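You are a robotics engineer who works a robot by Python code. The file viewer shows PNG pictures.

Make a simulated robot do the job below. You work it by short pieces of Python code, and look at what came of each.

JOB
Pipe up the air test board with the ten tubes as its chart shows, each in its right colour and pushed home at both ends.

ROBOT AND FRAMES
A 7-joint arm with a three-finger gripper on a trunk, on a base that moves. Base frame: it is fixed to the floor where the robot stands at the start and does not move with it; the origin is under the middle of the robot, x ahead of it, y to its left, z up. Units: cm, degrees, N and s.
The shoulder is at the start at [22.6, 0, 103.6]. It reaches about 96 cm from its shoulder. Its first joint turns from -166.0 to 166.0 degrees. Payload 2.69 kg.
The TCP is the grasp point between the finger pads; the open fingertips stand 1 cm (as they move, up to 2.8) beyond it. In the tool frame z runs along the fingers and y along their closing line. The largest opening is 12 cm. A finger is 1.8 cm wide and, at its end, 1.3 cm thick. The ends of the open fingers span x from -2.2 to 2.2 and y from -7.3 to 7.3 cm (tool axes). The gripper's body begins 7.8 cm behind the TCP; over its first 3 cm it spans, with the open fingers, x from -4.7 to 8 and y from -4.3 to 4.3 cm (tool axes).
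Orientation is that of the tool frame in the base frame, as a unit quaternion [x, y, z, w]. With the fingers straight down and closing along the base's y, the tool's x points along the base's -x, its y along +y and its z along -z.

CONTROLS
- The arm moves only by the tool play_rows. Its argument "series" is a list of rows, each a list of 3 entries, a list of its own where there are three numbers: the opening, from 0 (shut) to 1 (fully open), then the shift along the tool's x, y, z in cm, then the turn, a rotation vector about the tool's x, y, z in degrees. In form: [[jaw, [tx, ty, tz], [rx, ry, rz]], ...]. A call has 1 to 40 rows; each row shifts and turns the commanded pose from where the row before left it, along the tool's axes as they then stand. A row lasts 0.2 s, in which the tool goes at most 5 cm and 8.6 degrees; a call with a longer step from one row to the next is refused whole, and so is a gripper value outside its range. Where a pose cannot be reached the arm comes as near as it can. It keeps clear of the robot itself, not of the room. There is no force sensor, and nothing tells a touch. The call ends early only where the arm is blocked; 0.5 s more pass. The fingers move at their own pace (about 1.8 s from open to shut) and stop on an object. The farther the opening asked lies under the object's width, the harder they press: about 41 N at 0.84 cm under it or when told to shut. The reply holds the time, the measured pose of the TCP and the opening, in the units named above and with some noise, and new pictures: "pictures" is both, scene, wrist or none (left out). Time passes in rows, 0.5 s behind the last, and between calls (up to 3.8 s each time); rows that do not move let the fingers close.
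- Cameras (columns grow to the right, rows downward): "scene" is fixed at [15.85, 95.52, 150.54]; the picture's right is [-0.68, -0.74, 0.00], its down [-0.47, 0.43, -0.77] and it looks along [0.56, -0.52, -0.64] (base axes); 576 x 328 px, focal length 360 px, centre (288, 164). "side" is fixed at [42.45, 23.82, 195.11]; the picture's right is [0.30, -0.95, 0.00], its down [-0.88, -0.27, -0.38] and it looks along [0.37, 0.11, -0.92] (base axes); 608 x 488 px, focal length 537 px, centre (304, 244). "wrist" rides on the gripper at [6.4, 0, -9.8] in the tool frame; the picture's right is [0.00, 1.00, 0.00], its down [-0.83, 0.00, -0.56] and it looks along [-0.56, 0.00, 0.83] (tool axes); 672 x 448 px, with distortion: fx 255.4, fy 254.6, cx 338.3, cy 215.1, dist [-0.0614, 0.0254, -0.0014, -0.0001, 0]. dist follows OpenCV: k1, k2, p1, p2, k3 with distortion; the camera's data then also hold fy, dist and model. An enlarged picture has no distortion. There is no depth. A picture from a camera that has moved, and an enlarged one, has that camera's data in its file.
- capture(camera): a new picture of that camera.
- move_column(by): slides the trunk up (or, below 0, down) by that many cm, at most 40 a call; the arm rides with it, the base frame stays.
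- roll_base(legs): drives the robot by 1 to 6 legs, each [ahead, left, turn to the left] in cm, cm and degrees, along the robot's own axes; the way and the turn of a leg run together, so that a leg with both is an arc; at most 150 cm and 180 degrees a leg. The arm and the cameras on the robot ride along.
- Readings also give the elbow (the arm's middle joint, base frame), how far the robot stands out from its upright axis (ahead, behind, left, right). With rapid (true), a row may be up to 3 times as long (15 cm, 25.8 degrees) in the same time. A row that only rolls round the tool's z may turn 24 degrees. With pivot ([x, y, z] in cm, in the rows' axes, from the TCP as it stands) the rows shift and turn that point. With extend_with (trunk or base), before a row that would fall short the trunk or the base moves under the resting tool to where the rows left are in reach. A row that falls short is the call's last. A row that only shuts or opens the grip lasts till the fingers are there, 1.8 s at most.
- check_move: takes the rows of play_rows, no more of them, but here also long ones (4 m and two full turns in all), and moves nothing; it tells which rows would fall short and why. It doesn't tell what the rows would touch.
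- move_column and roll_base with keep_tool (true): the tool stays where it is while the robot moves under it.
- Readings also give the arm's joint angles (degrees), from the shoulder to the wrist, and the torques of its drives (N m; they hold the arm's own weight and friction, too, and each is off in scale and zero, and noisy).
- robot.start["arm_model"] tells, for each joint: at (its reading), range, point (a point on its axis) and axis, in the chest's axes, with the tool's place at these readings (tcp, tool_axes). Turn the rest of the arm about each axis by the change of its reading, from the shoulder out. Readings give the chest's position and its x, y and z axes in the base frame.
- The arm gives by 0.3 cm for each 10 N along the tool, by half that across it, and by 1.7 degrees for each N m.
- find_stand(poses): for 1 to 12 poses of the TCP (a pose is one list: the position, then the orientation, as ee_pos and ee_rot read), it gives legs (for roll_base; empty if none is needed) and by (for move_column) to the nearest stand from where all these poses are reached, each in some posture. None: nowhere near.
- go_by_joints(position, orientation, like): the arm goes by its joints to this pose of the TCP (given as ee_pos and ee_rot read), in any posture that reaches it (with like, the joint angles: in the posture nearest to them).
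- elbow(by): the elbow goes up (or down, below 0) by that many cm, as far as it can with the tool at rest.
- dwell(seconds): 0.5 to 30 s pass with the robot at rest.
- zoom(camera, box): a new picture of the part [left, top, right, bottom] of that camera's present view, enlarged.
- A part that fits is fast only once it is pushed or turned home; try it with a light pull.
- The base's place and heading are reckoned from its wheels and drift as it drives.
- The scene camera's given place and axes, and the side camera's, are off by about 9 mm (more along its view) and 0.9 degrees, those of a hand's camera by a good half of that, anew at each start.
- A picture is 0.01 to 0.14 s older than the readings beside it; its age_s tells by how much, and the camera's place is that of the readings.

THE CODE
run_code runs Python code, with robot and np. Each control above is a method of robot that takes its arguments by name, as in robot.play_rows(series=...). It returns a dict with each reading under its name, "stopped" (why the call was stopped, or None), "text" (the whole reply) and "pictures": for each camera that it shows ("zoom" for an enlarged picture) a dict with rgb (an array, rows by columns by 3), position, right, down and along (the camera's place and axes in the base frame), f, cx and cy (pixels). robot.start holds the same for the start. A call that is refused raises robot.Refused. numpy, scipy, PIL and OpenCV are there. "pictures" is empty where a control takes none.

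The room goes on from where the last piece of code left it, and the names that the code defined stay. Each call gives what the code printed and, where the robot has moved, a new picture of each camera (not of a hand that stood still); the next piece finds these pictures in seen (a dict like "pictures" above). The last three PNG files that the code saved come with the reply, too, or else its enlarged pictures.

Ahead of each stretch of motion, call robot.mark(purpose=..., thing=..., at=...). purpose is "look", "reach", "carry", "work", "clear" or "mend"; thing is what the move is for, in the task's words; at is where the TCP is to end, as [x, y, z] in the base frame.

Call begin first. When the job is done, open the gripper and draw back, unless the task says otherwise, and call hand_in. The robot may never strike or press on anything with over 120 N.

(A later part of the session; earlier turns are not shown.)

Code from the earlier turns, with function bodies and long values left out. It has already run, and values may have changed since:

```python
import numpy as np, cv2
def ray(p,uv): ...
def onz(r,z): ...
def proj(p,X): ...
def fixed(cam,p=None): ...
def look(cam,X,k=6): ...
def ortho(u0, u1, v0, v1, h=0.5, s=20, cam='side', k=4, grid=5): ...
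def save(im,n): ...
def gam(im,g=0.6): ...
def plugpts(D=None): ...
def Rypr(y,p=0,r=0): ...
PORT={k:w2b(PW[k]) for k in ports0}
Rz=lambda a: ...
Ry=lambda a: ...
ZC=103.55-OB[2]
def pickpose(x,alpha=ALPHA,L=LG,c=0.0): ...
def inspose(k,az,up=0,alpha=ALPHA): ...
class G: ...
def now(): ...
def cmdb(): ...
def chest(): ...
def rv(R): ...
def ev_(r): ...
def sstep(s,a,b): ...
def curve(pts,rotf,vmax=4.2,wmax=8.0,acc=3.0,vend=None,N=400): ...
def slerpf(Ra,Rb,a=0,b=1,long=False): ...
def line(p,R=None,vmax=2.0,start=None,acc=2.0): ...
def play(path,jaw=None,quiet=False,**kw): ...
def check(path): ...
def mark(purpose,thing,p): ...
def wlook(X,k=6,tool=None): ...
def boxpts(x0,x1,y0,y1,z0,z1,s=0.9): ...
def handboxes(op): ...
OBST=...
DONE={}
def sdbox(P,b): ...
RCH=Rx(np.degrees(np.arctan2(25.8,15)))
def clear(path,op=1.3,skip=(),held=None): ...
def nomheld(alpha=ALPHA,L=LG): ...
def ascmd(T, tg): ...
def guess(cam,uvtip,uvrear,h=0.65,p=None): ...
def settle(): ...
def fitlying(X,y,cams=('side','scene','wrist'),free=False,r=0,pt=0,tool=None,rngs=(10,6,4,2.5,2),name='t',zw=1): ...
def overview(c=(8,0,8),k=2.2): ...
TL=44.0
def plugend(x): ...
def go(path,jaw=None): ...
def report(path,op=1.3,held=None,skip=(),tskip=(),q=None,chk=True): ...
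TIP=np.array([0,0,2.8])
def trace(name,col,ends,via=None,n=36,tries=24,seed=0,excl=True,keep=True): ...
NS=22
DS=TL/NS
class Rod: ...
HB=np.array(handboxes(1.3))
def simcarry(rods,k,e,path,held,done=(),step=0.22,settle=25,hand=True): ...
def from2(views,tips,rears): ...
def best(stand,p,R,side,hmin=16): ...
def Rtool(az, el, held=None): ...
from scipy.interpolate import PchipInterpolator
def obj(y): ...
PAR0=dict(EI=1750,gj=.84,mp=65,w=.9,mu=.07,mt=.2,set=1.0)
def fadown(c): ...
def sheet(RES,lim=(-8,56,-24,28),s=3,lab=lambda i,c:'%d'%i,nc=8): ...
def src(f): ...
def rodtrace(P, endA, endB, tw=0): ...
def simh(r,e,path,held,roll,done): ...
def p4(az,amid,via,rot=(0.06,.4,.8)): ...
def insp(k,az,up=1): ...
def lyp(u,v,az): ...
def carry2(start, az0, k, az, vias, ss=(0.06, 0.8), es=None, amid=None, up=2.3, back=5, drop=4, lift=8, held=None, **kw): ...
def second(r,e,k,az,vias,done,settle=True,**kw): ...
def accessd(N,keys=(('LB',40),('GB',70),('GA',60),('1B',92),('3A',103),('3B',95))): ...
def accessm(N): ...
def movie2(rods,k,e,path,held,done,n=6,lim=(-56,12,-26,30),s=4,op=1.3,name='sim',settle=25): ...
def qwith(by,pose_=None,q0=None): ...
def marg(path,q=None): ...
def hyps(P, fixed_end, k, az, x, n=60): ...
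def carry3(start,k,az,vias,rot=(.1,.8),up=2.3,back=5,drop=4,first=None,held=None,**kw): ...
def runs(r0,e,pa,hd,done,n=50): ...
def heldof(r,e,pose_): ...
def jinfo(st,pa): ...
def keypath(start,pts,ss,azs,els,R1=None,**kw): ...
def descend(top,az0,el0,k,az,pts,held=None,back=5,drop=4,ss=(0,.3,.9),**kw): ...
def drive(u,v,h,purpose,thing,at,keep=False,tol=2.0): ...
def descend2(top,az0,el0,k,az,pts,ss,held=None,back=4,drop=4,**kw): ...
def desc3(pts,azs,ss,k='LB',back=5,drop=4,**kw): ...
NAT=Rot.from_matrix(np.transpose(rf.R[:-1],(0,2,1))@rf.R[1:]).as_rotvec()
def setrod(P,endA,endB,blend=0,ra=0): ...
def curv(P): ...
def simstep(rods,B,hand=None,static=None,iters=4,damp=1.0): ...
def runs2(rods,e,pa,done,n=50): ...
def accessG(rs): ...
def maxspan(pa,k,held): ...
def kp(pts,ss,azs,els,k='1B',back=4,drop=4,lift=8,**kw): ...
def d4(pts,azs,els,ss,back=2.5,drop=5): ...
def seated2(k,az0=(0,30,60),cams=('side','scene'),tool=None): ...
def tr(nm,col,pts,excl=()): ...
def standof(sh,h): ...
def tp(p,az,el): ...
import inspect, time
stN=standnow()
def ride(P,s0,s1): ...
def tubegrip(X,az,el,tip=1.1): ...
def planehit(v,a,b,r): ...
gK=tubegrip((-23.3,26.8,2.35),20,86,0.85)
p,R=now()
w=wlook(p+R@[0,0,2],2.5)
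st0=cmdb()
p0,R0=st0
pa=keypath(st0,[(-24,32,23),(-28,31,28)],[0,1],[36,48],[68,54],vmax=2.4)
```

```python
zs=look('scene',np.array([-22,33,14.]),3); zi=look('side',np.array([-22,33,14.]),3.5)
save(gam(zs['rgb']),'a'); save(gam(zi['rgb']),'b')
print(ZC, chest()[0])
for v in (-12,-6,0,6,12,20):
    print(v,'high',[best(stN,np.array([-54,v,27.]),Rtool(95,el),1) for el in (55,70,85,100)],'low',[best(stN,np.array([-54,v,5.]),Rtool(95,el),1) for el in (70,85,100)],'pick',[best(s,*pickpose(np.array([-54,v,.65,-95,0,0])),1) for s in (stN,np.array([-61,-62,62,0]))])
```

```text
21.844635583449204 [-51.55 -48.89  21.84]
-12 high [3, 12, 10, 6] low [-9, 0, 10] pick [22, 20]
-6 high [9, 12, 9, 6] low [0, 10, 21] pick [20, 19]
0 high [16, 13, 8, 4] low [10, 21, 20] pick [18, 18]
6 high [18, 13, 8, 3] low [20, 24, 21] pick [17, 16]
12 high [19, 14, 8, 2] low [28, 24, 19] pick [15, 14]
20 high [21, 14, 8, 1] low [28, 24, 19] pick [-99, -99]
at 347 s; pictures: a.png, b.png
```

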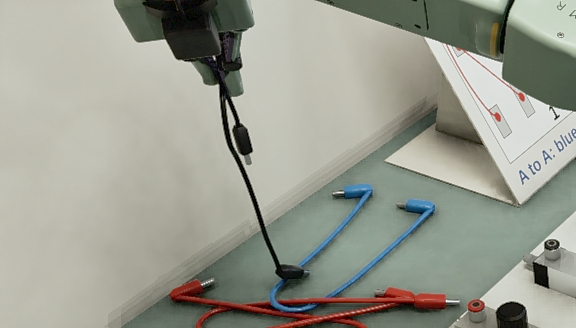

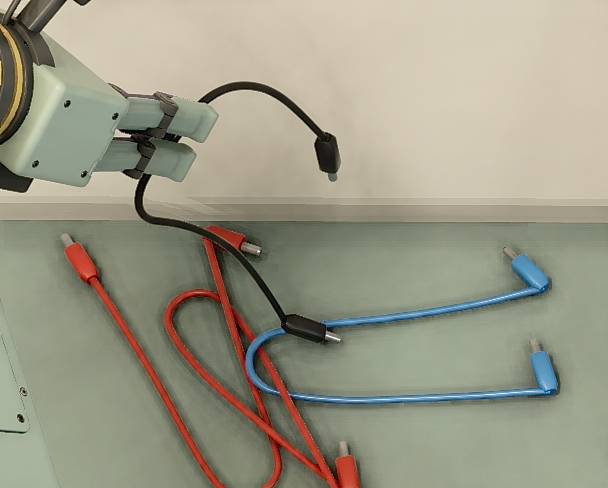

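```python
xa=from2([zs,zi],[(249,163),(333,180)],[(238,124),(324,135)]); xb=from2([zs,zi],[(311,273),(341,338)],[(277,269),(285,321)])
p,R=now(); g=p+R@[0,0,1.95]; print(g, R[:,0])
ea,eb=plugend(xa),plugend(xb); print(ea,eb)
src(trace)
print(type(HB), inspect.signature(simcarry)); print([a for a in dir(Rod) if not a.startswith('__')], NS, DS if np.isscalar(DS) else DS[:3], PAR0, NAT[:3] if hasattr(NAT,'__len__') else NAT, TL)
```

```text
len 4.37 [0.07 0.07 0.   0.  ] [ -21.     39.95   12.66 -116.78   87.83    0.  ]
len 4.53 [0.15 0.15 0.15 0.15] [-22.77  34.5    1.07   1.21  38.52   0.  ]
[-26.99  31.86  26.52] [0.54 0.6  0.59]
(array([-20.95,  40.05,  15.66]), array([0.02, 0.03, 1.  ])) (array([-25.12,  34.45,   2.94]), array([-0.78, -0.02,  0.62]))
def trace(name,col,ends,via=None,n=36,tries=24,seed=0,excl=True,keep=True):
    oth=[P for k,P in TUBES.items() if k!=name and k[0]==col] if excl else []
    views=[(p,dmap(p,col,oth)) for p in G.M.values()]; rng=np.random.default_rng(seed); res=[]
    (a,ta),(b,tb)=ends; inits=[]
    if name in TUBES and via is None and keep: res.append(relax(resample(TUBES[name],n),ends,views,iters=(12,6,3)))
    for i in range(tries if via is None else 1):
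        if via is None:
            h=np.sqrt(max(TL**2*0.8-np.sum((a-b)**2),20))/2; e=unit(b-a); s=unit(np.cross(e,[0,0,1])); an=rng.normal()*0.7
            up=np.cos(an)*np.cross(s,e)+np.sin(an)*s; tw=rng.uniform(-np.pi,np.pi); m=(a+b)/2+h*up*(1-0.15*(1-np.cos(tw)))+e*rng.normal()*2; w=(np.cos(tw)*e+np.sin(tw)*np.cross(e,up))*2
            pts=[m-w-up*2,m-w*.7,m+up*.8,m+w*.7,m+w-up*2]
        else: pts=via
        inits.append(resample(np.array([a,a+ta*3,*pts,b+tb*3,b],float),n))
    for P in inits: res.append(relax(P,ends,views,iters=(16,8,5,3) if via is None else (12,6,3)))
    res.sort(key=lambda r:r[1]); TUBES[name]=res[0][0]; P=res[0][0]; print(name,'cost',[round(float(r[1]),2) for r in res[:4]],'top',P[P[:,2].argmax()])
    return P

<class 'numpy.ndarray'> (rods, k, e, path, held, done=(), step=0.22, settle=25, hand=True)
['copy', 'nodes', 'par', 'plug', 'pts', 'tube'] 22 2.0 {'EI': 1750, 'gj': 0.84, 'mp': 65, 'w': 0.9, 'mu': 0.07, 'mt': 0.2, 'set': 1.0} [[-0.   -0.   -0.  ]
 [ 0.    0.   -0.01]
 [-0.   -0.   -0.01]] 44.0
at 347 s; pictures: none, as the robot has not moved
```

```python
def lean(az,tau,d): return Rz(d)@Ry(-tau)@Rz(-d)@Rtool(az,90)
def leanrot(R0,ss,azs,taus,ds):
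    f=[PchipInterpolator(ss,v) for v in (azs,taus,ds)]; e0=rv(lean(azs[0],taus[0],ds[0]).T@R0)
    def g(s):
        s=float(np.clip(s,ss[0],ss[-1])); return lean(*[float(h(s)) for h in f])@ev_(e0*(1-sstep(s,ss[0],ss[-1])))
    return g
st0=cmdb(); p0,R0=st0; print(rv(lean(48,36,48).T@R0))
pa=curve([p0,p0+[-1,-1,6],(-40,24,35),(-50,16,33)],leanrot(R0,[.08,1],[48,262],[36,25],[48,95]),vmax=3,wmax=8.2)
print(len(pa),check(pa)); qa=marg(pa); print(min(clear(pa,.5)))
for by in (-6,): marg(pa,qwith(by))
```

```text
[ 0. -0. -0.]
31 every row is in reach
    [143.   5.  61.  55.  61.  21.  47.] end [  21.  117.  -66.   89.  -80.   94. -125.] [86. 39.] lowest elbow 37
    [144.   8.  62.  55.  60.  20.  48.] end [  20.  116.  -65.   89.  -81.   95. -124.] [88. 39.] lowest elbow 36
(12.32, 'wall')
    [148.  16.  83.  55.  37.  11.  48.] end [  15.  107.  -57.   89.  -90.  104. -124.] [101.  34.] lowest elbow 31
    [151.  20.  84.  55.  36.   6.  48.] end [  13.  104.  -54.   89.  -94.  108. -124.] [107.  33.] lowest elbow 31
at 347 s; pictures: scene, wrist, side
```

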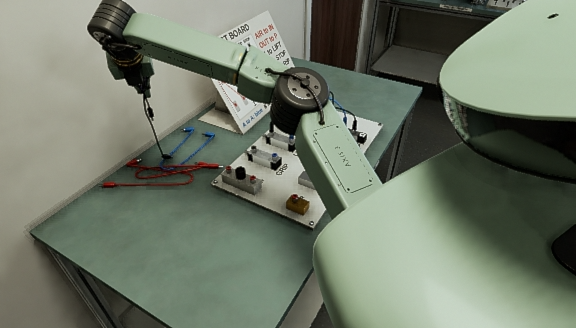

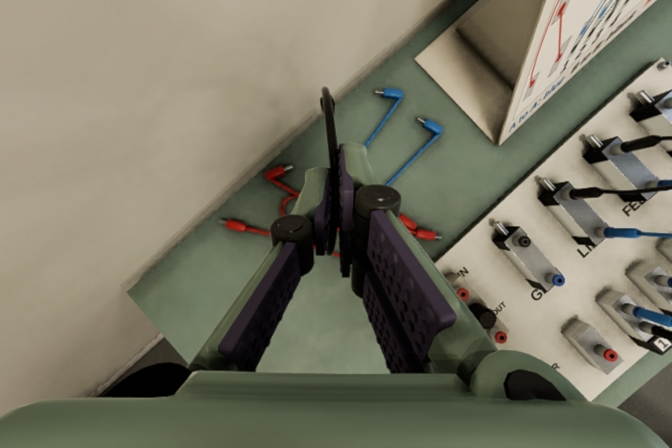

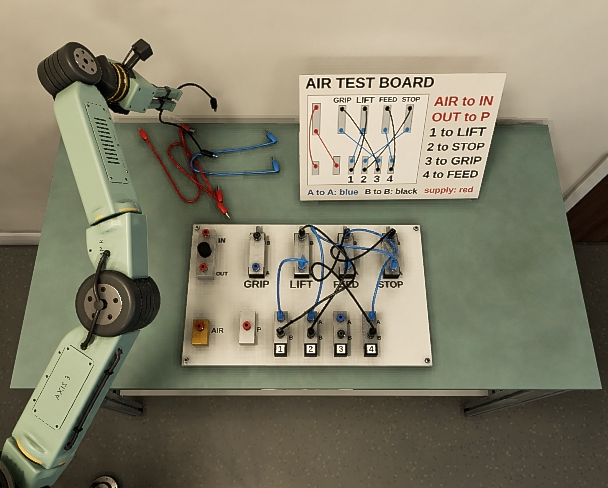

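```python
pa=curve([p0,p0+[-1,-2,6],(-40,22,34),(-49,13,32)],leanrot(R0,[.1,1],[48,262],[36,25],[48,95]),vmax=3,wmax=8.2)
mark('carry',G.thing,pa[-1][0]); go(pa)
c=np.array([-49,8,15.]); zs=look('scene',c,2.2); zi=look('side',c,3)
save(gam(zs['rgb']),'a'); save(gam(zi['rgb']),'b')
```

```text
t 353.6 tcp [-48.85  13.21  32.17] err [0.15 0.21 0.17] [-0.29  0.24 -0.16] open 0.32 q [  23.  111.  -59.   95.  -83.   99. -122.] tau [ 0.57 13.86  7.51 -0.87 -0.37 -0.6  -0.1 ] stop None
swivel, elbow h [94. 36.]
at 354 s; pictures: scene, wrist, side, a.png, b.png
```

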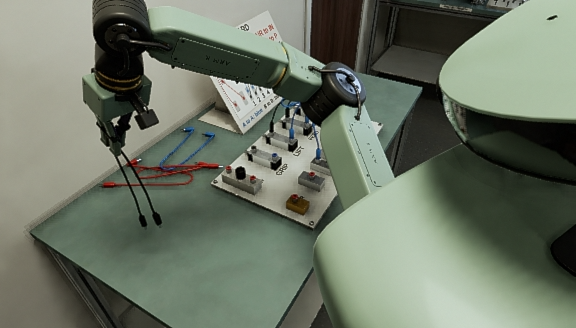

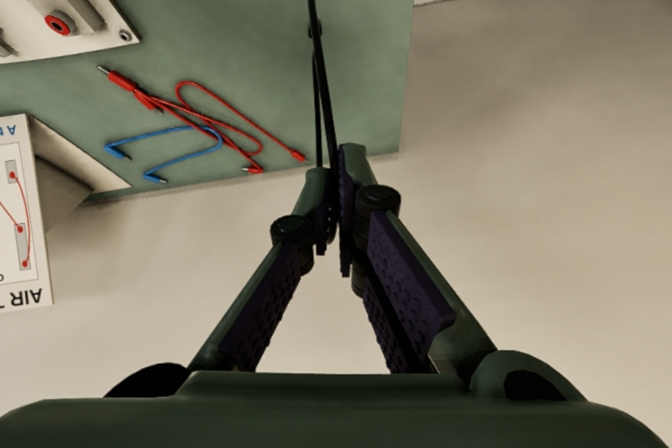

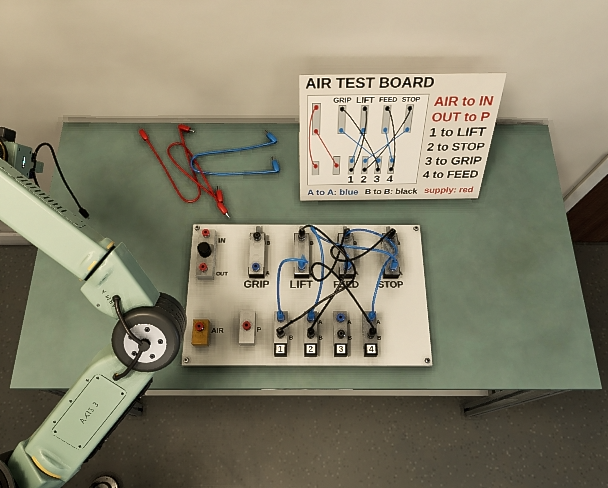

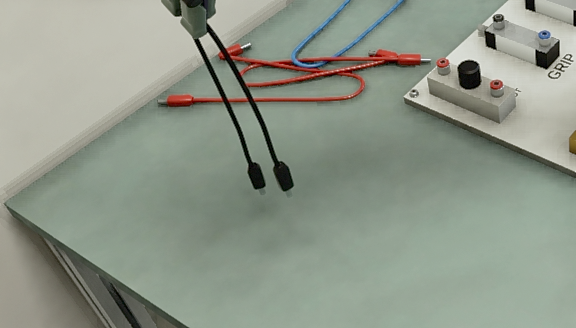

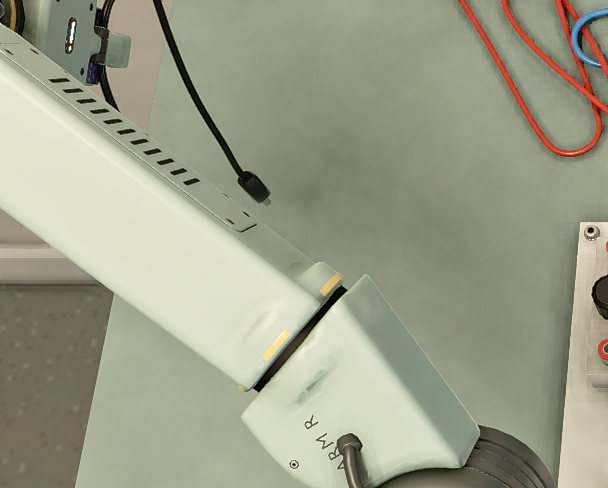

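```python
xb=from2([zs,zi],[(263,192),(268,203)],[(253,162),(243,174)])
st0=cmdb(); p0,R0=st0
pa=curve([p0,(-46.5,9,27),(-52,12,19),(-54,20,9),(-53.5,22.5,3.9)],leanrot(R0,[.2,1],[262,264],[25,6],[95,90]),vmax=2.8,wmax=8)
print(len(pa),check(pa)); qa=marg(pa); print(min(clear(pa,.5))); print(np.round([p for p,R in pa],1))
```

```text
len 4.71 [0.07 0.07 0.07 0.07] [-48.1   15.4    7.28  90.07  88.87   0.  ]
16 every row is in reach
    [135.  14.  61.  39.  72.  16.  43.] end [   5.   93.  -86.   77.  -92.   90. -129.] [91. 24.] lowest elbow 24
    [133.  13.  46.  38.  81.  16.  42.] end [   4.  105. -101.   77.  -77.   79. -130.] [73. 30.] lowest elbow 30
(0.89, 'table')
[[-48.8  12.8  31.7]
 [-48.4  12.   30.7]
 [-48.   11.1  28.8]
 [-48.2  10.6  26.3]
 [-48.8  10.8  23.8]
 [-49.7  11.6  21.6]
 [-50.7  12.6  19.5]
 [-51.5  13.9  17.5]
 [-52.2  15.2  15.5]
 [-52.8  16.6  13.5]
 [-53.2  18.   11.4]
 [-53.5  19.4   9.3]
 [-53.6  20.7   7.2]
 [-53.6  21.7   5.4]
 [-53.5  22.3   4.3]
 [-53.5  22.5   3.9]]
at 357 s; pictures: scene, wrist, side
```

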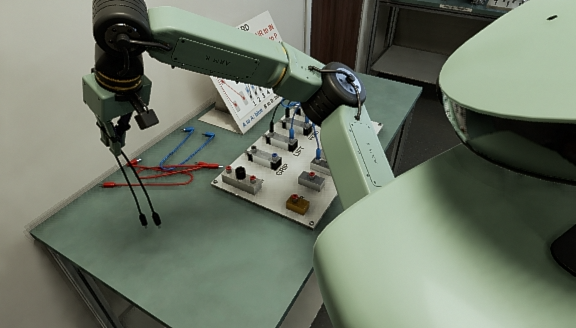

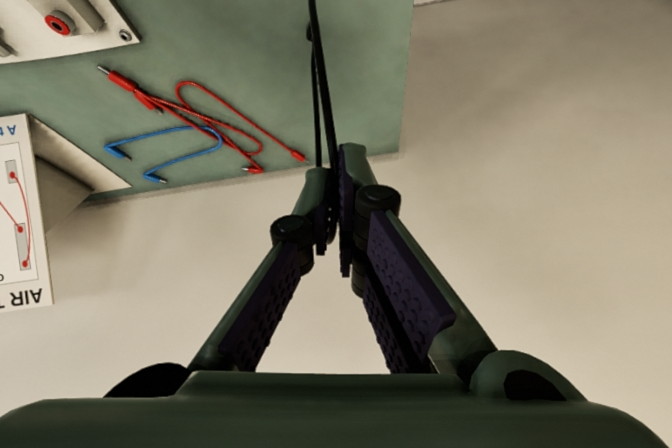

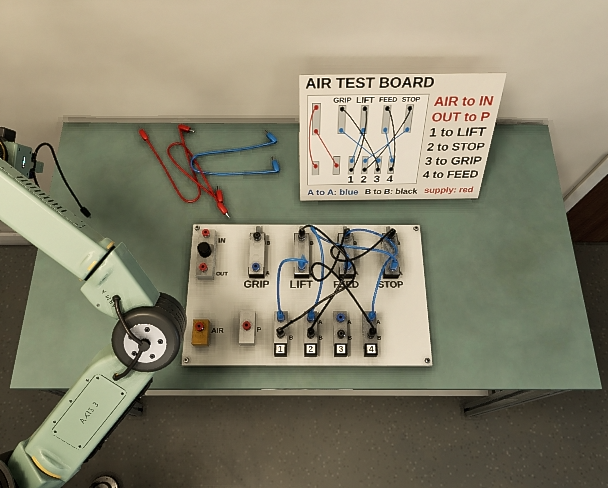

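```python
pa=curve([p0,(-46.5,2,30.5),(-46.5,3,25),(-53,11,18),(-54.5,20,9),(-53.5,22.5,4.0)],leanrot(R0,[.3,1],[262,264],[25,6],[95,90]),vmax=2.9,wmax=8)
print(len(pa),check(pa)); qa=marg(pa); print(min(clear(pa,.5)))
mark('carry',G.thing,pa[-1][0]); go(pa)
c=np.array([-50,14,2.]); zs=look('scene',c,2.8); zi=look('side',c,3.5)
save(gam(zs['rgb']),'a'); save(gam(zi['rgb']),'b')
```

```text
19 every row is in reach
    [128.  13.  61.  28.  72.  15.  43.] end [   5.   94.  -86.   77.  -92.   90. -129.] [91. 24.] lowest elbow 24
    [126.  13.  47.  28.  81.  16.  42.] end [   4.  105. -100.   77.  -77.   79. -130.] [73. 30.] lowest elbow 30
(0.99, 'table')
t 360.7 tcp [-53.36  22.68   4.35] err [0.14 0.18 0.35] [-0.16  0.03 -0.21] open 0.32 q [   5.   94.  -85.   77.  -92.   91. -130.] tau [ 0.92 19.99  7.83  1.15 -0.06  0.04 -0.11] stop None
swivel, elbow h [92. 24.]
at 361 s; pictures: scene, wrist, side, a.png, b.png
```

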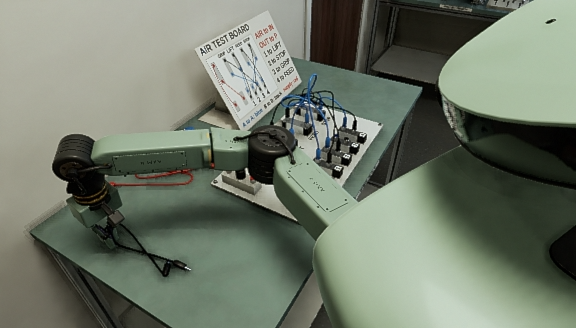

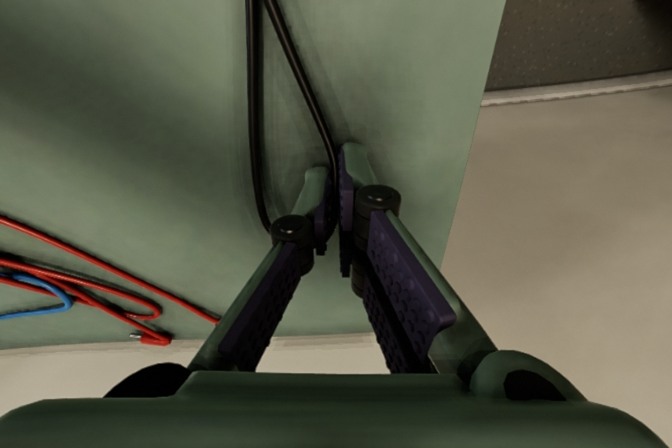

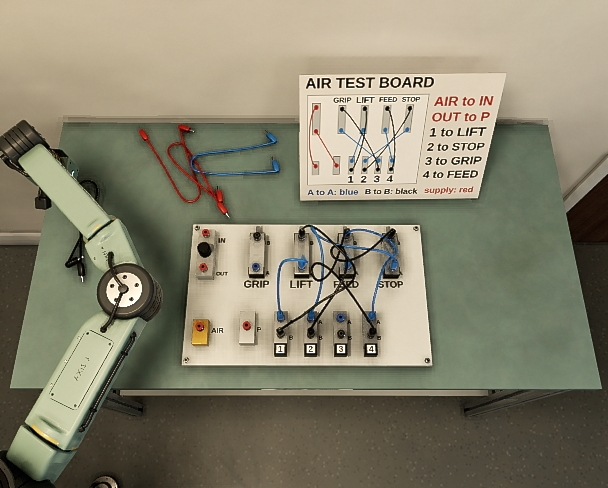

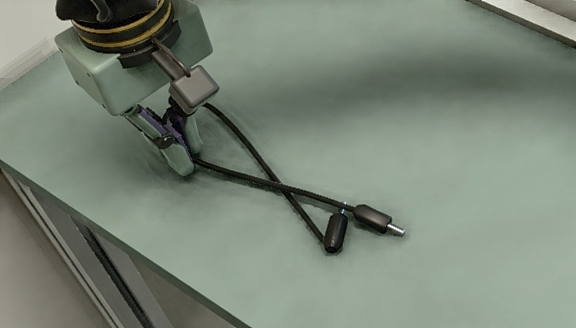

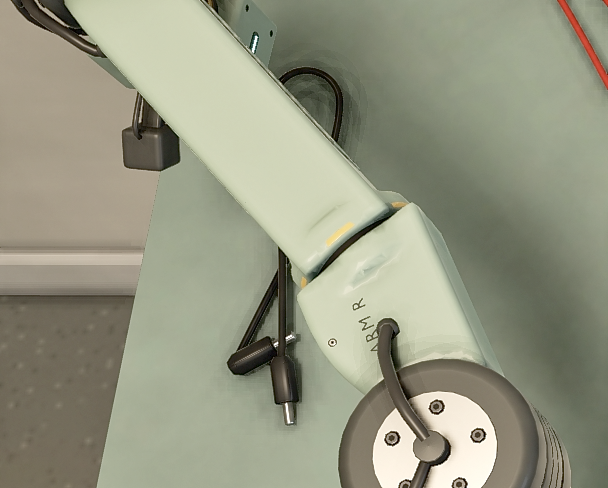

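```python
save(ortho(-32,2,20,46,s=30,k=6),'o1')
X,y=guess('side',proj(fixed('side'),np.array([[-8.3,34.8,.65]]))[0],proj(fixed('side'),np.array([[-7.3,30.5,.65]]))[0])
z=look('side',np.array([-8,34,.65])); save(gam(z['rgb']),'a'); G.z=z
```

```text
length 4.41
at 361 s; pictures: o1.png, a.png
```

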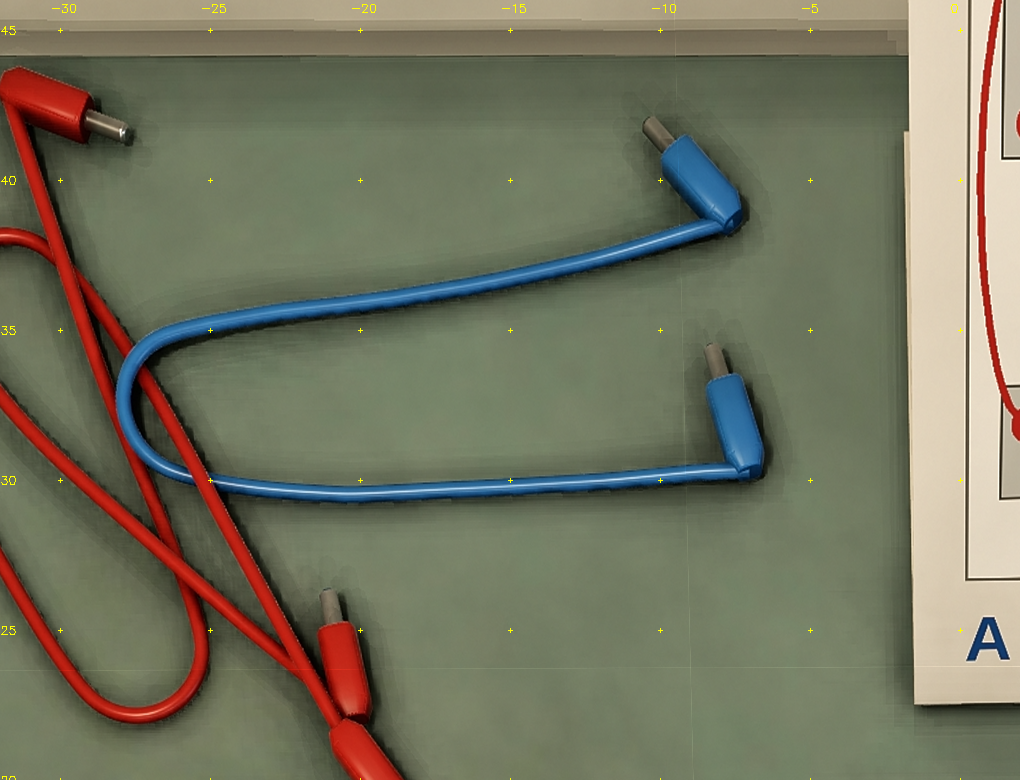

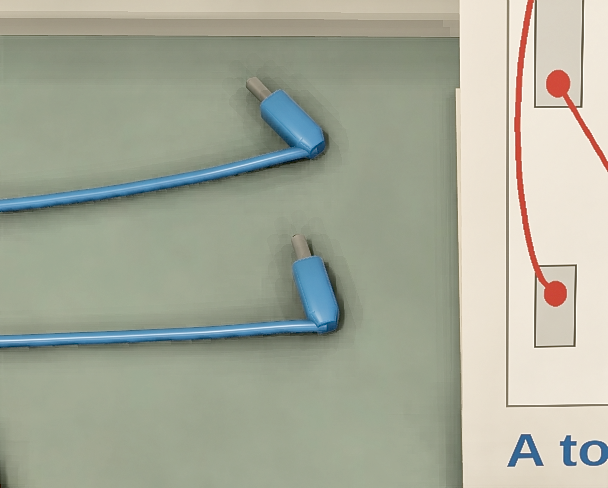

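```python
X,y=guess('side',(297,236),(327,333),p=G.z); xB=fitlying(X,y,cams=('side',))
J=xB[:3]-Rypr(xB[3])[:,0]*3.0; print('joint',J)
def atyaw(y,fw=0): return np.r_[J+Rypr(y)[:,0]*(3+fw),y,0,0]
P1=pickpose(atyaw(xB[3],1.4)); P2=pickpose(atyaw(35,1.4)); P3=pickpose(atyaw(40))
print([clear([P],2.7,skip=('table',)) for P in (P1,pickpose(atyaw(70,1.4)),P2,P3)])
for sh in [(-47,-40),(-45,-37),(-43,-35),(-46,-34),(-50,-33),(-39,-34)]:
    for h in (62,70):
        s=standof(sh,h); print(sh,h,s[:2].round(1),'pick',[best(s,*P,1) for P in (P1,P2,P3)],'GA',[best(s,*inspose('GA',a,1),1) for a in (20,35,50,75,90)],'GB',[best(s,*inspose('GB',a,1),1) for a in (20,36)],'3A',best(s,*inspose('3A',103,1),1),'K4',best(s,*pickpose(np.array([-49,3,.65,-80,0,0])),1))
```

```text
length 4.68
plug [ -7.86  33.01   0.65 107.     0.01   0.  ] hand off [0. 0. 0.] sd [0.01 0.01 0.   0.28 0.1  0.1 ] rms 0.37
joint [-6.98 30.14  0.65]
[[(0.04, 'chart')], [(0.73, 'chart')], [(0.2, 'chart')], [(1.31, 'chart')]]
(-47, -40) 62 [-57.6 -60. ] pick [-99, -99, 7] GA [15, 13, 10, 16, 25] GB [17, 17] 3A 26 K4 15
(-47, -40) 70 [-54.7 -61.2] pick [-99, -99, 7] GA [15, 13, 10, 16, 25] GB [17, 17] 3A 26 K4 15
(-45, -37) 62 [-55.6 -57. ] pick [5, 20, 27] GA [13, 7, 4, 10, 19] GB [15, 17] 3A 26 K4 16
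(-45, -37) 70 [-52.7 -58.2] pick [5, 20, 27] GA [13, 7, 4, 10, 19] GB [15, 17] 3A 26 K4 16
(-43, -35) 62 [-53.6 -55. ] pick [23, 27, 26] GA [9, 2, 0, 5, 14] GB [12, 13] 3A 26 K4 17
(-43, -35) 70 [-50.7 -56.2] pick [23, 27, 26] GA [9, 2, 0, 5, 14] GB [12, 13] 3A 26 K4 17
(-46, -34) 62 [-56.6 -54. ] pick [18, 27, 27] GA [9, 3, 1, 9, 19] GB [15, 14] 3A 26 K4 17
(-46, -34) 70 [-53.7 -55.2] pick [18, 27, 27] GA [9, 3, 1, 9, 19] GB [15, 14] 3A 26 K4 17
(-50, -33) 62 [-60.6 -53. ] pick [7, 25, 27] GA [11, 6, 5, 15, 25] GB [18, 15] 3A 27 K4 16
(-50, -33) 70 [-57.7 -54.2] pick [7, 25, 27] GA [11, 6, 5, 15, 25] GB [18, 15] 3A 27 K4 16
(-39, -34) 62 [-49.6 -54. ] pick [18, 26, 26] GA [6, -1, -5, 0, 7] GB [10, 9] 3A 27 K4 18
(-39, -34) 70 [-46.7 -55.2] pick [18, 26, 26] GA [6, -1, -5, 0, 7] GB [10, 9] 3A 27 K4 18
at 361 s; pictures: t.png
```

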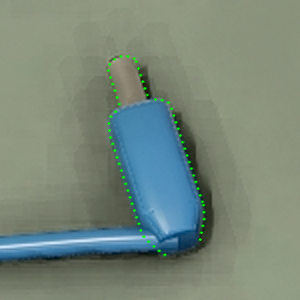

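```python
def envd(P,skip=()):
    d={k:sdbox(P,b).min() for k,b in OBST.items() if k not in skip}
    Q=(P-[0,23,.5])@RCH
    d['chart']=min(sdbox(Q,(-1.9,40.7,-.3,30.2,-1,.2)).min(),sdbox(Q,(1.5,40.7,-.3,30.2,-6,.2)).min(),sdbox(P,(-1.9,40.7,23,42,0,.6)).min())
    for k,X in PORT.items():
        if k in skip: continue
        q=np.stack([np.linalg.norm(P[:,:2]-X[:2],axis=1)-0.82,P[:,2]-X[2]-(3.2 if k in DONE else 0)],1)
        d[k]=(np.linalg.norm(np.maximum(q,0),axis=-1)+np.minimum(q.max(-1),0)).min()
    k=min(d,key=d.get); return round(float(d[k]),2),k
def sweep(J,y0,y1,op0=4.2,op1=2.2,n=7,up=0.22,r0=2.7,r1=1.75,gap=22):
    # the first finger's inner front edge runs on an arc round the plug's rear; hand fixed as for yaw y1
    hp,hR=pickpose(np.r_[J+Rypr(y1)[:,0]*3,y1,0,0]); f=Rypr(y1)[:,0]; l=Rypr(y1)[:,1]; out=[];ops=[]
    a0=y0+gap+14-y1; a1=np.degrees(np.arcsin(.62/r1))
    for s in np.linspace(0,1,n):
        a=np.radians(a0+(a1-a0)*s); r=r0+(r1-r0)*s**2; op=op0+(op1-op0)*s
        out.append((hp+f*(r*np.cos(a)-1.59)+l*(r*np.sin(a)-op/2)+[0,0,up],hR)); ops.append(op)
    return out,np.array(ops)
def topview(path,ops,xs,tubes,c,name='sim',s=45,hmax=1.3):
    ims=[]
    for (p,R),op,x in zip(path,ops,xs):
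        im=np.full((9*s,9*s,3),235,np.uint8); f=lambda P:np.c_[(P[:,0]-c[0]+4.5)*s,(c[1]+4.5-P[:,1])*s].astype(np.int32)
        for P in tubes: cv2.polylines(im,[f(P)],False,(0,80,255),int(.5*s))
        B=np.vstack(plugpts()[:2])@Rypr(*x[3:6]).T+x[:3]
        for q in f(B): cv2.circle(im,tuple(q),2,(0,0,160),-1)
        for b in handboxes(op)[:3]:
            H=boxpts(*b,s=0.12)@R.T+p; H=H[H[:,2]<hmax]
            for q,h in zip(f(H),H[:,2]): cv2.circle(im,tuple(q),2,(int(255-150*h/hmax),60,60),-1)
        ims.append(cv2.resize(im,None,fx=.6,fy=.6,interpolation=cv2.INTER_AREA))
    save(np.hstack(ims),name)
sw,ops=sweep(J,107,42,n=5)
print([clear([P],op,skip=('table',))[0] for P,op in zip(sw,ops)],[best(stN,*P,1) for P in sw],best(stN,*pickpose(atyaw(42)),1))
topview(sw,ops,[atyaw(y) for y in (107,100,83,64,42)],[np.array([J,J+[-6,-.35,0]])],J+[0,1.2,0])
for y in (35,45,55): print(y,[best(s_,*pickpose(atyaw(y)),1) for s_ in (stN,standof((-46.5,-37.5),62))])
```

```text
[(2.94, 'chart'), (2.59, 'chart'), (2.1, 'chart'), (1.7, 'chart'), (1.56, 'chart')] [20, 15, 10, 8, 10] 9
35 [4, 20]
45 [10, 24]
55 [13, 26]
at 361 s; pictures: sim.png
```

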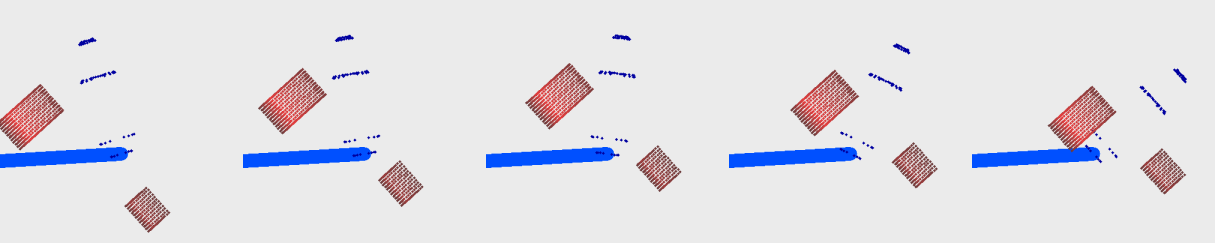

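```python
sw,ops=sweep(J,107,42,r0=3.05,gap=14)
hov=(sw[0][0]-sw[0][1][:,2]*1.2+[0,0,2.2],sw[0][1]); st0=cmdb(); p0,R0=st0
pa=curve([p0,p0+[0,0,7],(-35,24,13),hov[0]+[-5,-2,4],hov[0]],slerpf(R0,hov[1],.1,.9),vmax=4.2)
report(pa,4.2); marg(pa)
pc,Rc=cmdb(); mark('clear',G.thing,pc+[0,0,4]); play([(pc,Rc)],1.6/12,quiet=True); G.held=None
save(gam(look('scene',np.array([-50,14,2.]),2.8)['rgb']),'a')
```

```text
rows 17 every row is in reach
 env 1.7table 3.7 6.2 7.8 8.4 8.6 8.7 8.6 8.5 8.3 8.1 7.7 7.1 6.2 4.9 3.9 3.5
 tubes 47.4 47.0 45.2 42.4 39.8 37.0 34.3 31.6 28.9 26.4 23.9 21.5 19.3 17.0 15.7 14.8 14.6
 arm to tubes 11.2 env (14.4, 'knob') margin 20.0 q end [  20.   94.  -87.   44. -109.   75. -134.] elbow 25
 arm to tubes 11.1 env (13.9, 'AIR') margin 16.0 q end [  20.   93.  -83.   44. -113.   77. -134.] elbow 24
    [139.  25.  60.  42.  55.  20.  38.] end [  20.   94.  -87.   44. -109.   75. -134.] [91. 25.] lowest elbow 25
    [139.  29.  62.  42.  49.  16.  38.] end [  20.   93.  -83.   44. -113.   77. -134.] [95. 24.] lowest elbow 24
at 361 s; pictures: scene, wrist, side, a.png
```

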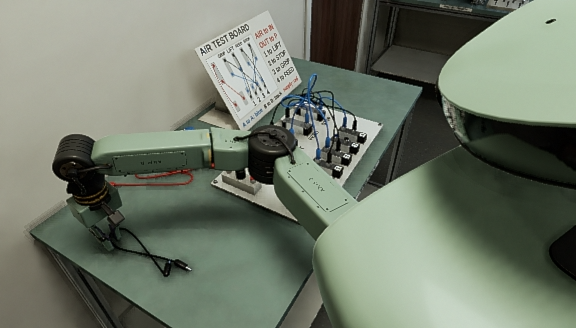

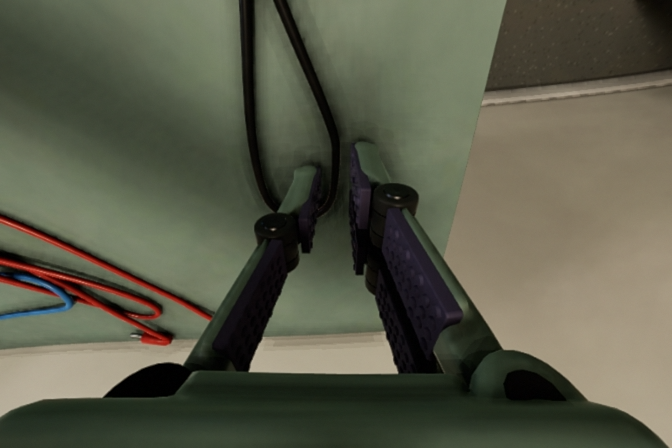

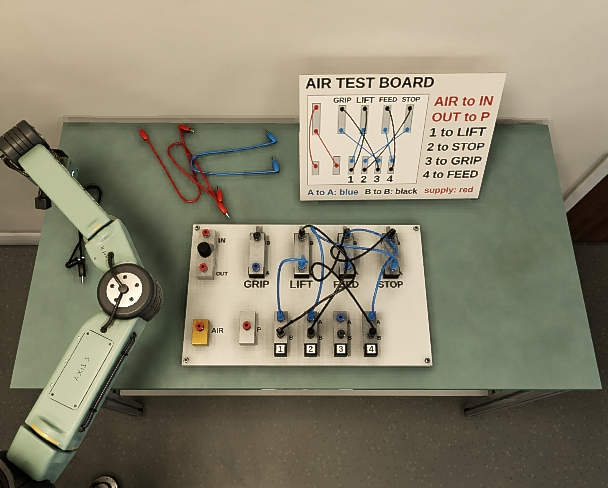

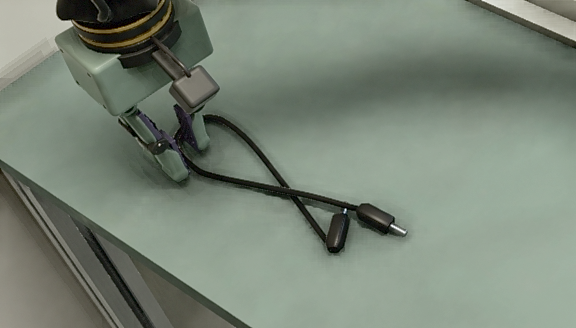

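```python
G.thing='blue tube (GRIP A to 3 A)'
mark('reach',G.thing,hov[0]); n=len(pa)+1; go(pa,np.interp(np.arange(n),[0,4,11],[1.6,1.6,4.2])/12)
T=settle(); xB=fitlying(xB[:3],xB[3],tool=T,free=True)
save(ortho(-62,2,-4,46,s=15),'o1')
```

```text
t 365.0 tcp [-8.72 29.79  7.18] err [0.14 0.07 0.18] [-0.18  0.32 -0.21] open 4.2 q [  20.   95.  -89.   43. -107.   75. -134.] tau [ 1.03 22.96  5.22  1.05 -0.55 -0.59 -0.12] stop None
swivel, elbow h [89. 25.]
plug [ -7.87  33.04   0.62 108.2   -1.52  -3.25] hand off [-0.05 -0.02  0.04] sd [0.01 0.02 0.01 0.48 0.53 1.32] rms 0.4
at 365 s; pictures: scene, wrist, side, t.png, o1.png
```

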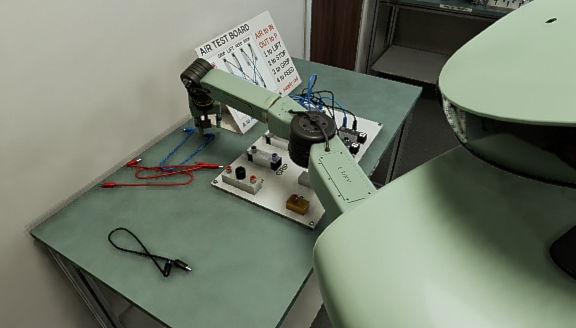

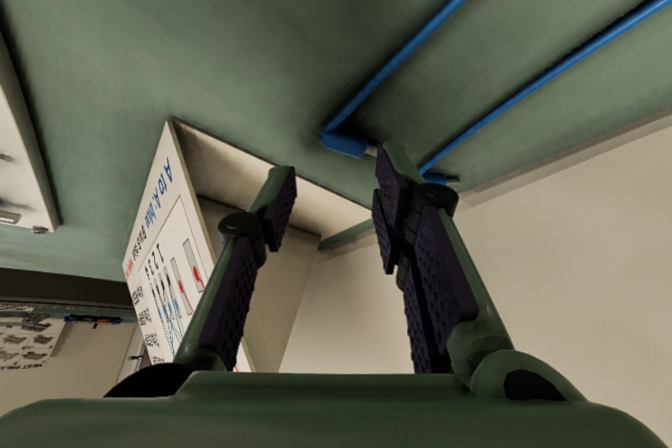

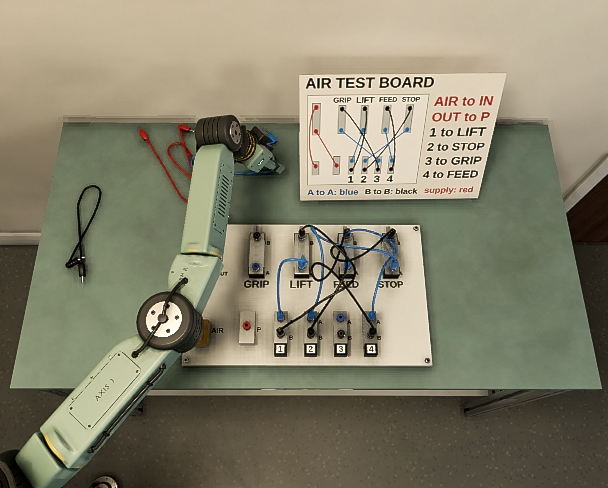

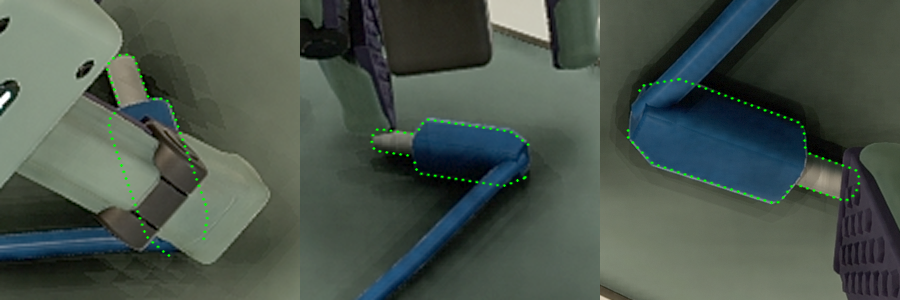

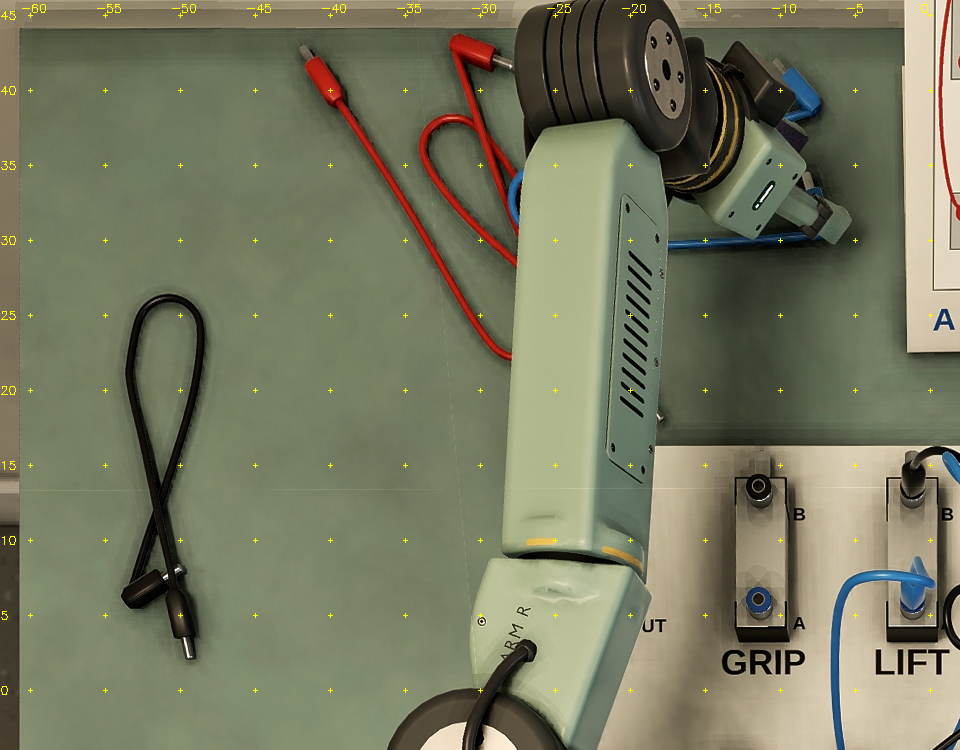

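```python
J=xB[:3]-Rypr(xB[3])[:,0]*3.0; J[2]=0.65
sw,ops=sweep(J,108,41,r0=3.0,gap=15,n=8,up=0.25)
topview([sw[i] for i in (0,2,4,6,7)],ops[[0,2,4,6,7]],[atyaw(y) for y in (108,96,75,52,41)],[np.array([J,J+[-6,-.35,0]])],J+[0,1.2,0],hmax=1.0)
sc=[ascmd(G.T,P) for P in sw]; st0=cmdb()
pd=curve([st0[0],sc[0][0]+[0,0,1.2],sc[0][0]],slerpf(st0[1],sc[0][1],0,.6),vmax=1.0,acc=2)
print(check(pd+sc)); print([np.round(np.linalg.norm(a[0]-b[0]),2) for a,b in zip(sc[:-1],sc[1:])],len(pd)); print(clear(sw,4.2)[0],clear(sw,2.2)[-1])
```

```text
every row is in reach
[np.float64(0.57), np.float64(0.53), np.float64(0.48), np.float64(0.43), np.float64(0.39), np.float64(0.36), np.float64(0.35)] 6
(0.25, 'table') (0.25, 'table')
at 365 s; pictures: scene, wrist, side, sim.png
```

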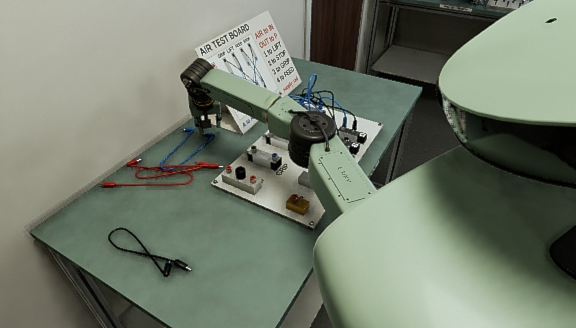

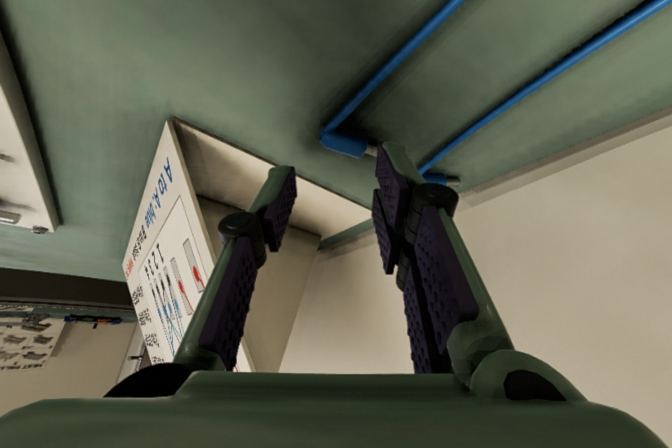

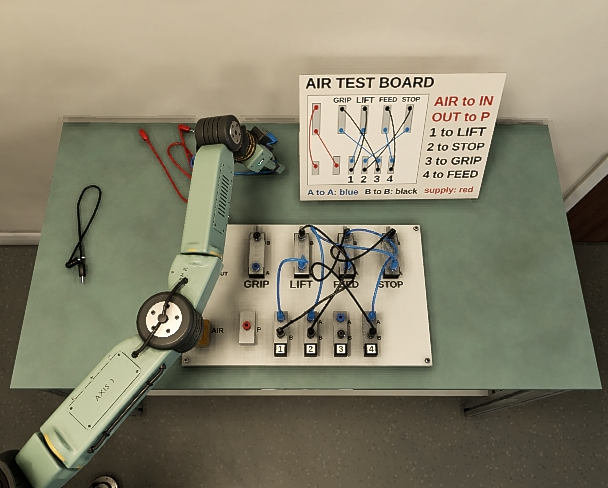

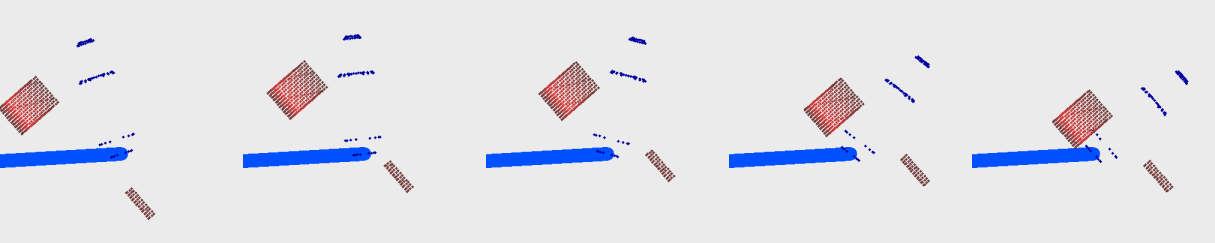

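```python
sw,ops=sweep(J,108,41,r0=3.0,gap=15,n=7,up=0.25,op1=2.1); sc=[ascmd(G.T,P) for P in sw]
mark('reach',G.thing,sw[-1][0])
play(pd+sc[1:]+[sc[-1]],np.r_[[4.2]*len(pd),ops[1:],ops[-1]]/12)
T=settle(); w=wlook(J+[1.3,1.1,0],3.5,T); save(gam(w['rgb']),'w'); G.w=w; save(gam(look('scene',J)['rgb']),'a')
```

```text
t 368.0 tcp [-5.9  30.19  3.79] err [ 0.25 -0.02  0.  ] [-0.32  0.19 -0.22] open 2.1 q [  16.   92.  -90.   33. -107.   70. -139.] tau [-0.26 24.75  4.24  0.7  -0.42 -0.48 -0.2 ] stop None
at 368 s; pictures: scene, wrist, side, w.png, a.png
```

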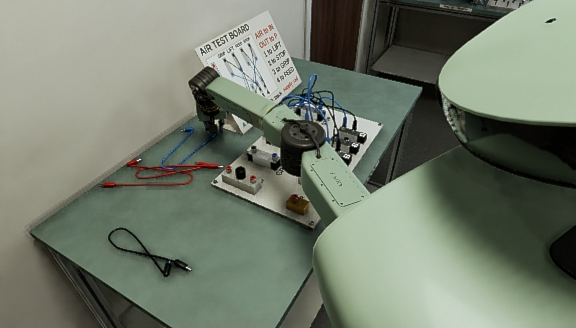

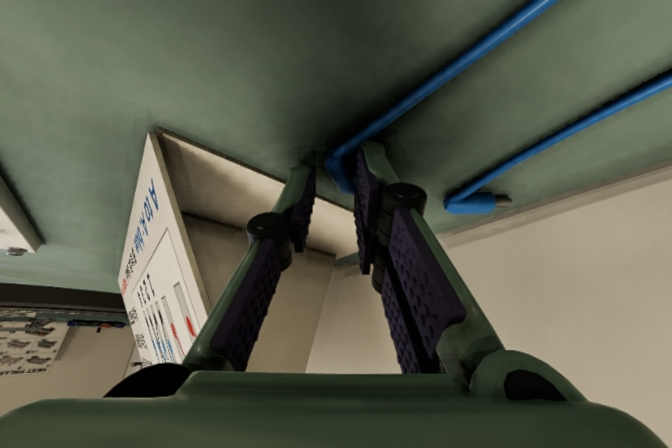

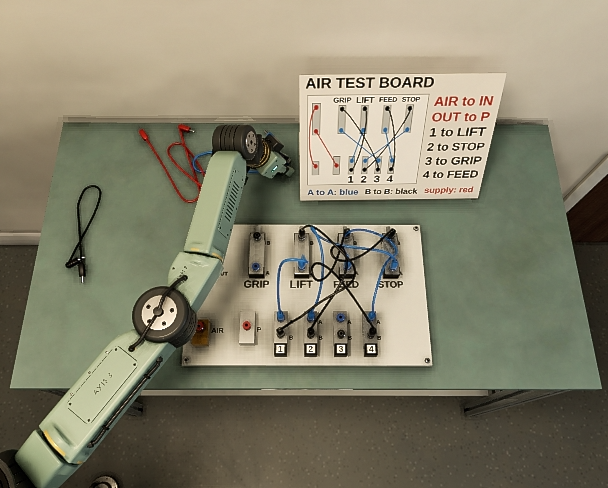

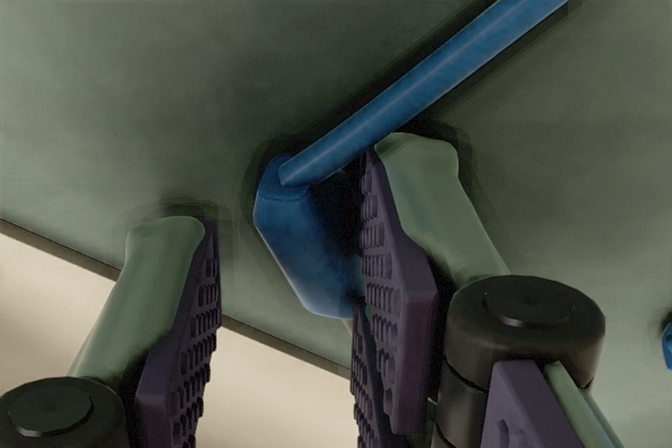

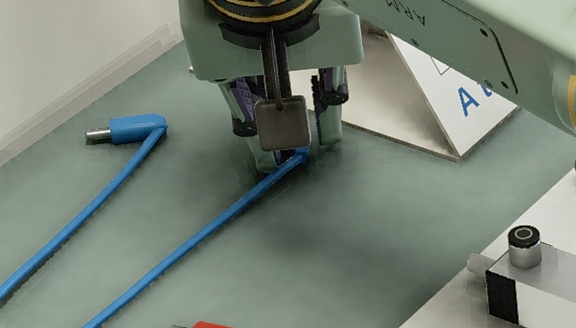

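```python
Jn=onz(ray(G.w,(283,172)),0.65); print(Jn)
x0=np.r_[Jn+Rypr(62)[:,0]*3,62,0,0]; xB=fitlying(x0[:3],62,cams=('wrist',),tool=T,rngs=(20,12,6,3,2))
hp,hR=pickpose(np.r_[xB[:3],41,0,0]); print('plug in tool',T[1].T@(xB[:3]-T[0]),'joint in tool',T[1].T@(xB[:3]-Rypr(xB[3])[:,0]*3-T[0]),'nominal face',nomheld()[0],'nominal joint',nomheld()[0]-nomheld()[1][:,0]*3)
```

```text
[-6.06 29.85  0.65]
plug [-4.57 32.43  0.65 59.48 -0.   -0.  ] hand off [-0.    0.   -0.01] sd [0.06 0.05 0.   0.28 0.1  0.1 ] rms 0.41
plug in tool [-0.79  0.86  3.87] joint in tool [ 1.72 -0.09  2.54] nominal face [-0.75  0.    3.64] nominal joint [1.9  0.   2.23]
at 368 s; pictures: t.png
```

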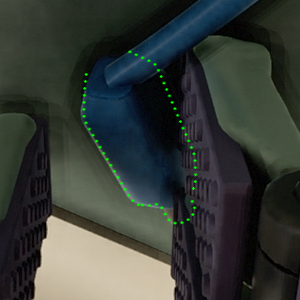

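```python
Jn=xB[:3]-Rypr(xB[3])[:,0]*3
hp,hR=pickpose(np.r_[Jn+Rypr(41)[:,0]*3.05+Rypr(41)[:,1]*0.08,41,0,0],c=-0.05); tg=ascmd(G.T,(hp,hR)); print(tg[0]-cmdb()[0])
mark('reach',G.thing,hp); play(line(*tg,vmax=0.4,acc=1),quiet=True); play([tg],0.55/12); G.held=nomheld()
tp_,tR=now(); c=tp_+tR@(G.held[0]-G.held[1][:,0]*.8); save(gam(wlook(c,5)['rgb']),'g')
```

```text
[ 0.28  0.21 -0.23]
t 370.1 tcp [-5.71 30.44  3.64] err [0.17 0.02 0.09] [-0.43  0.28 -0.23] open 1.41 q [  15.   92.  -89.   30. -107.   70. -141.] tau [ 0.54 24.83  4.21  0.99 -0.43 -0.56 -0.16] stop None
at 370 s; pictures: scene, wrist, side, g.png
```

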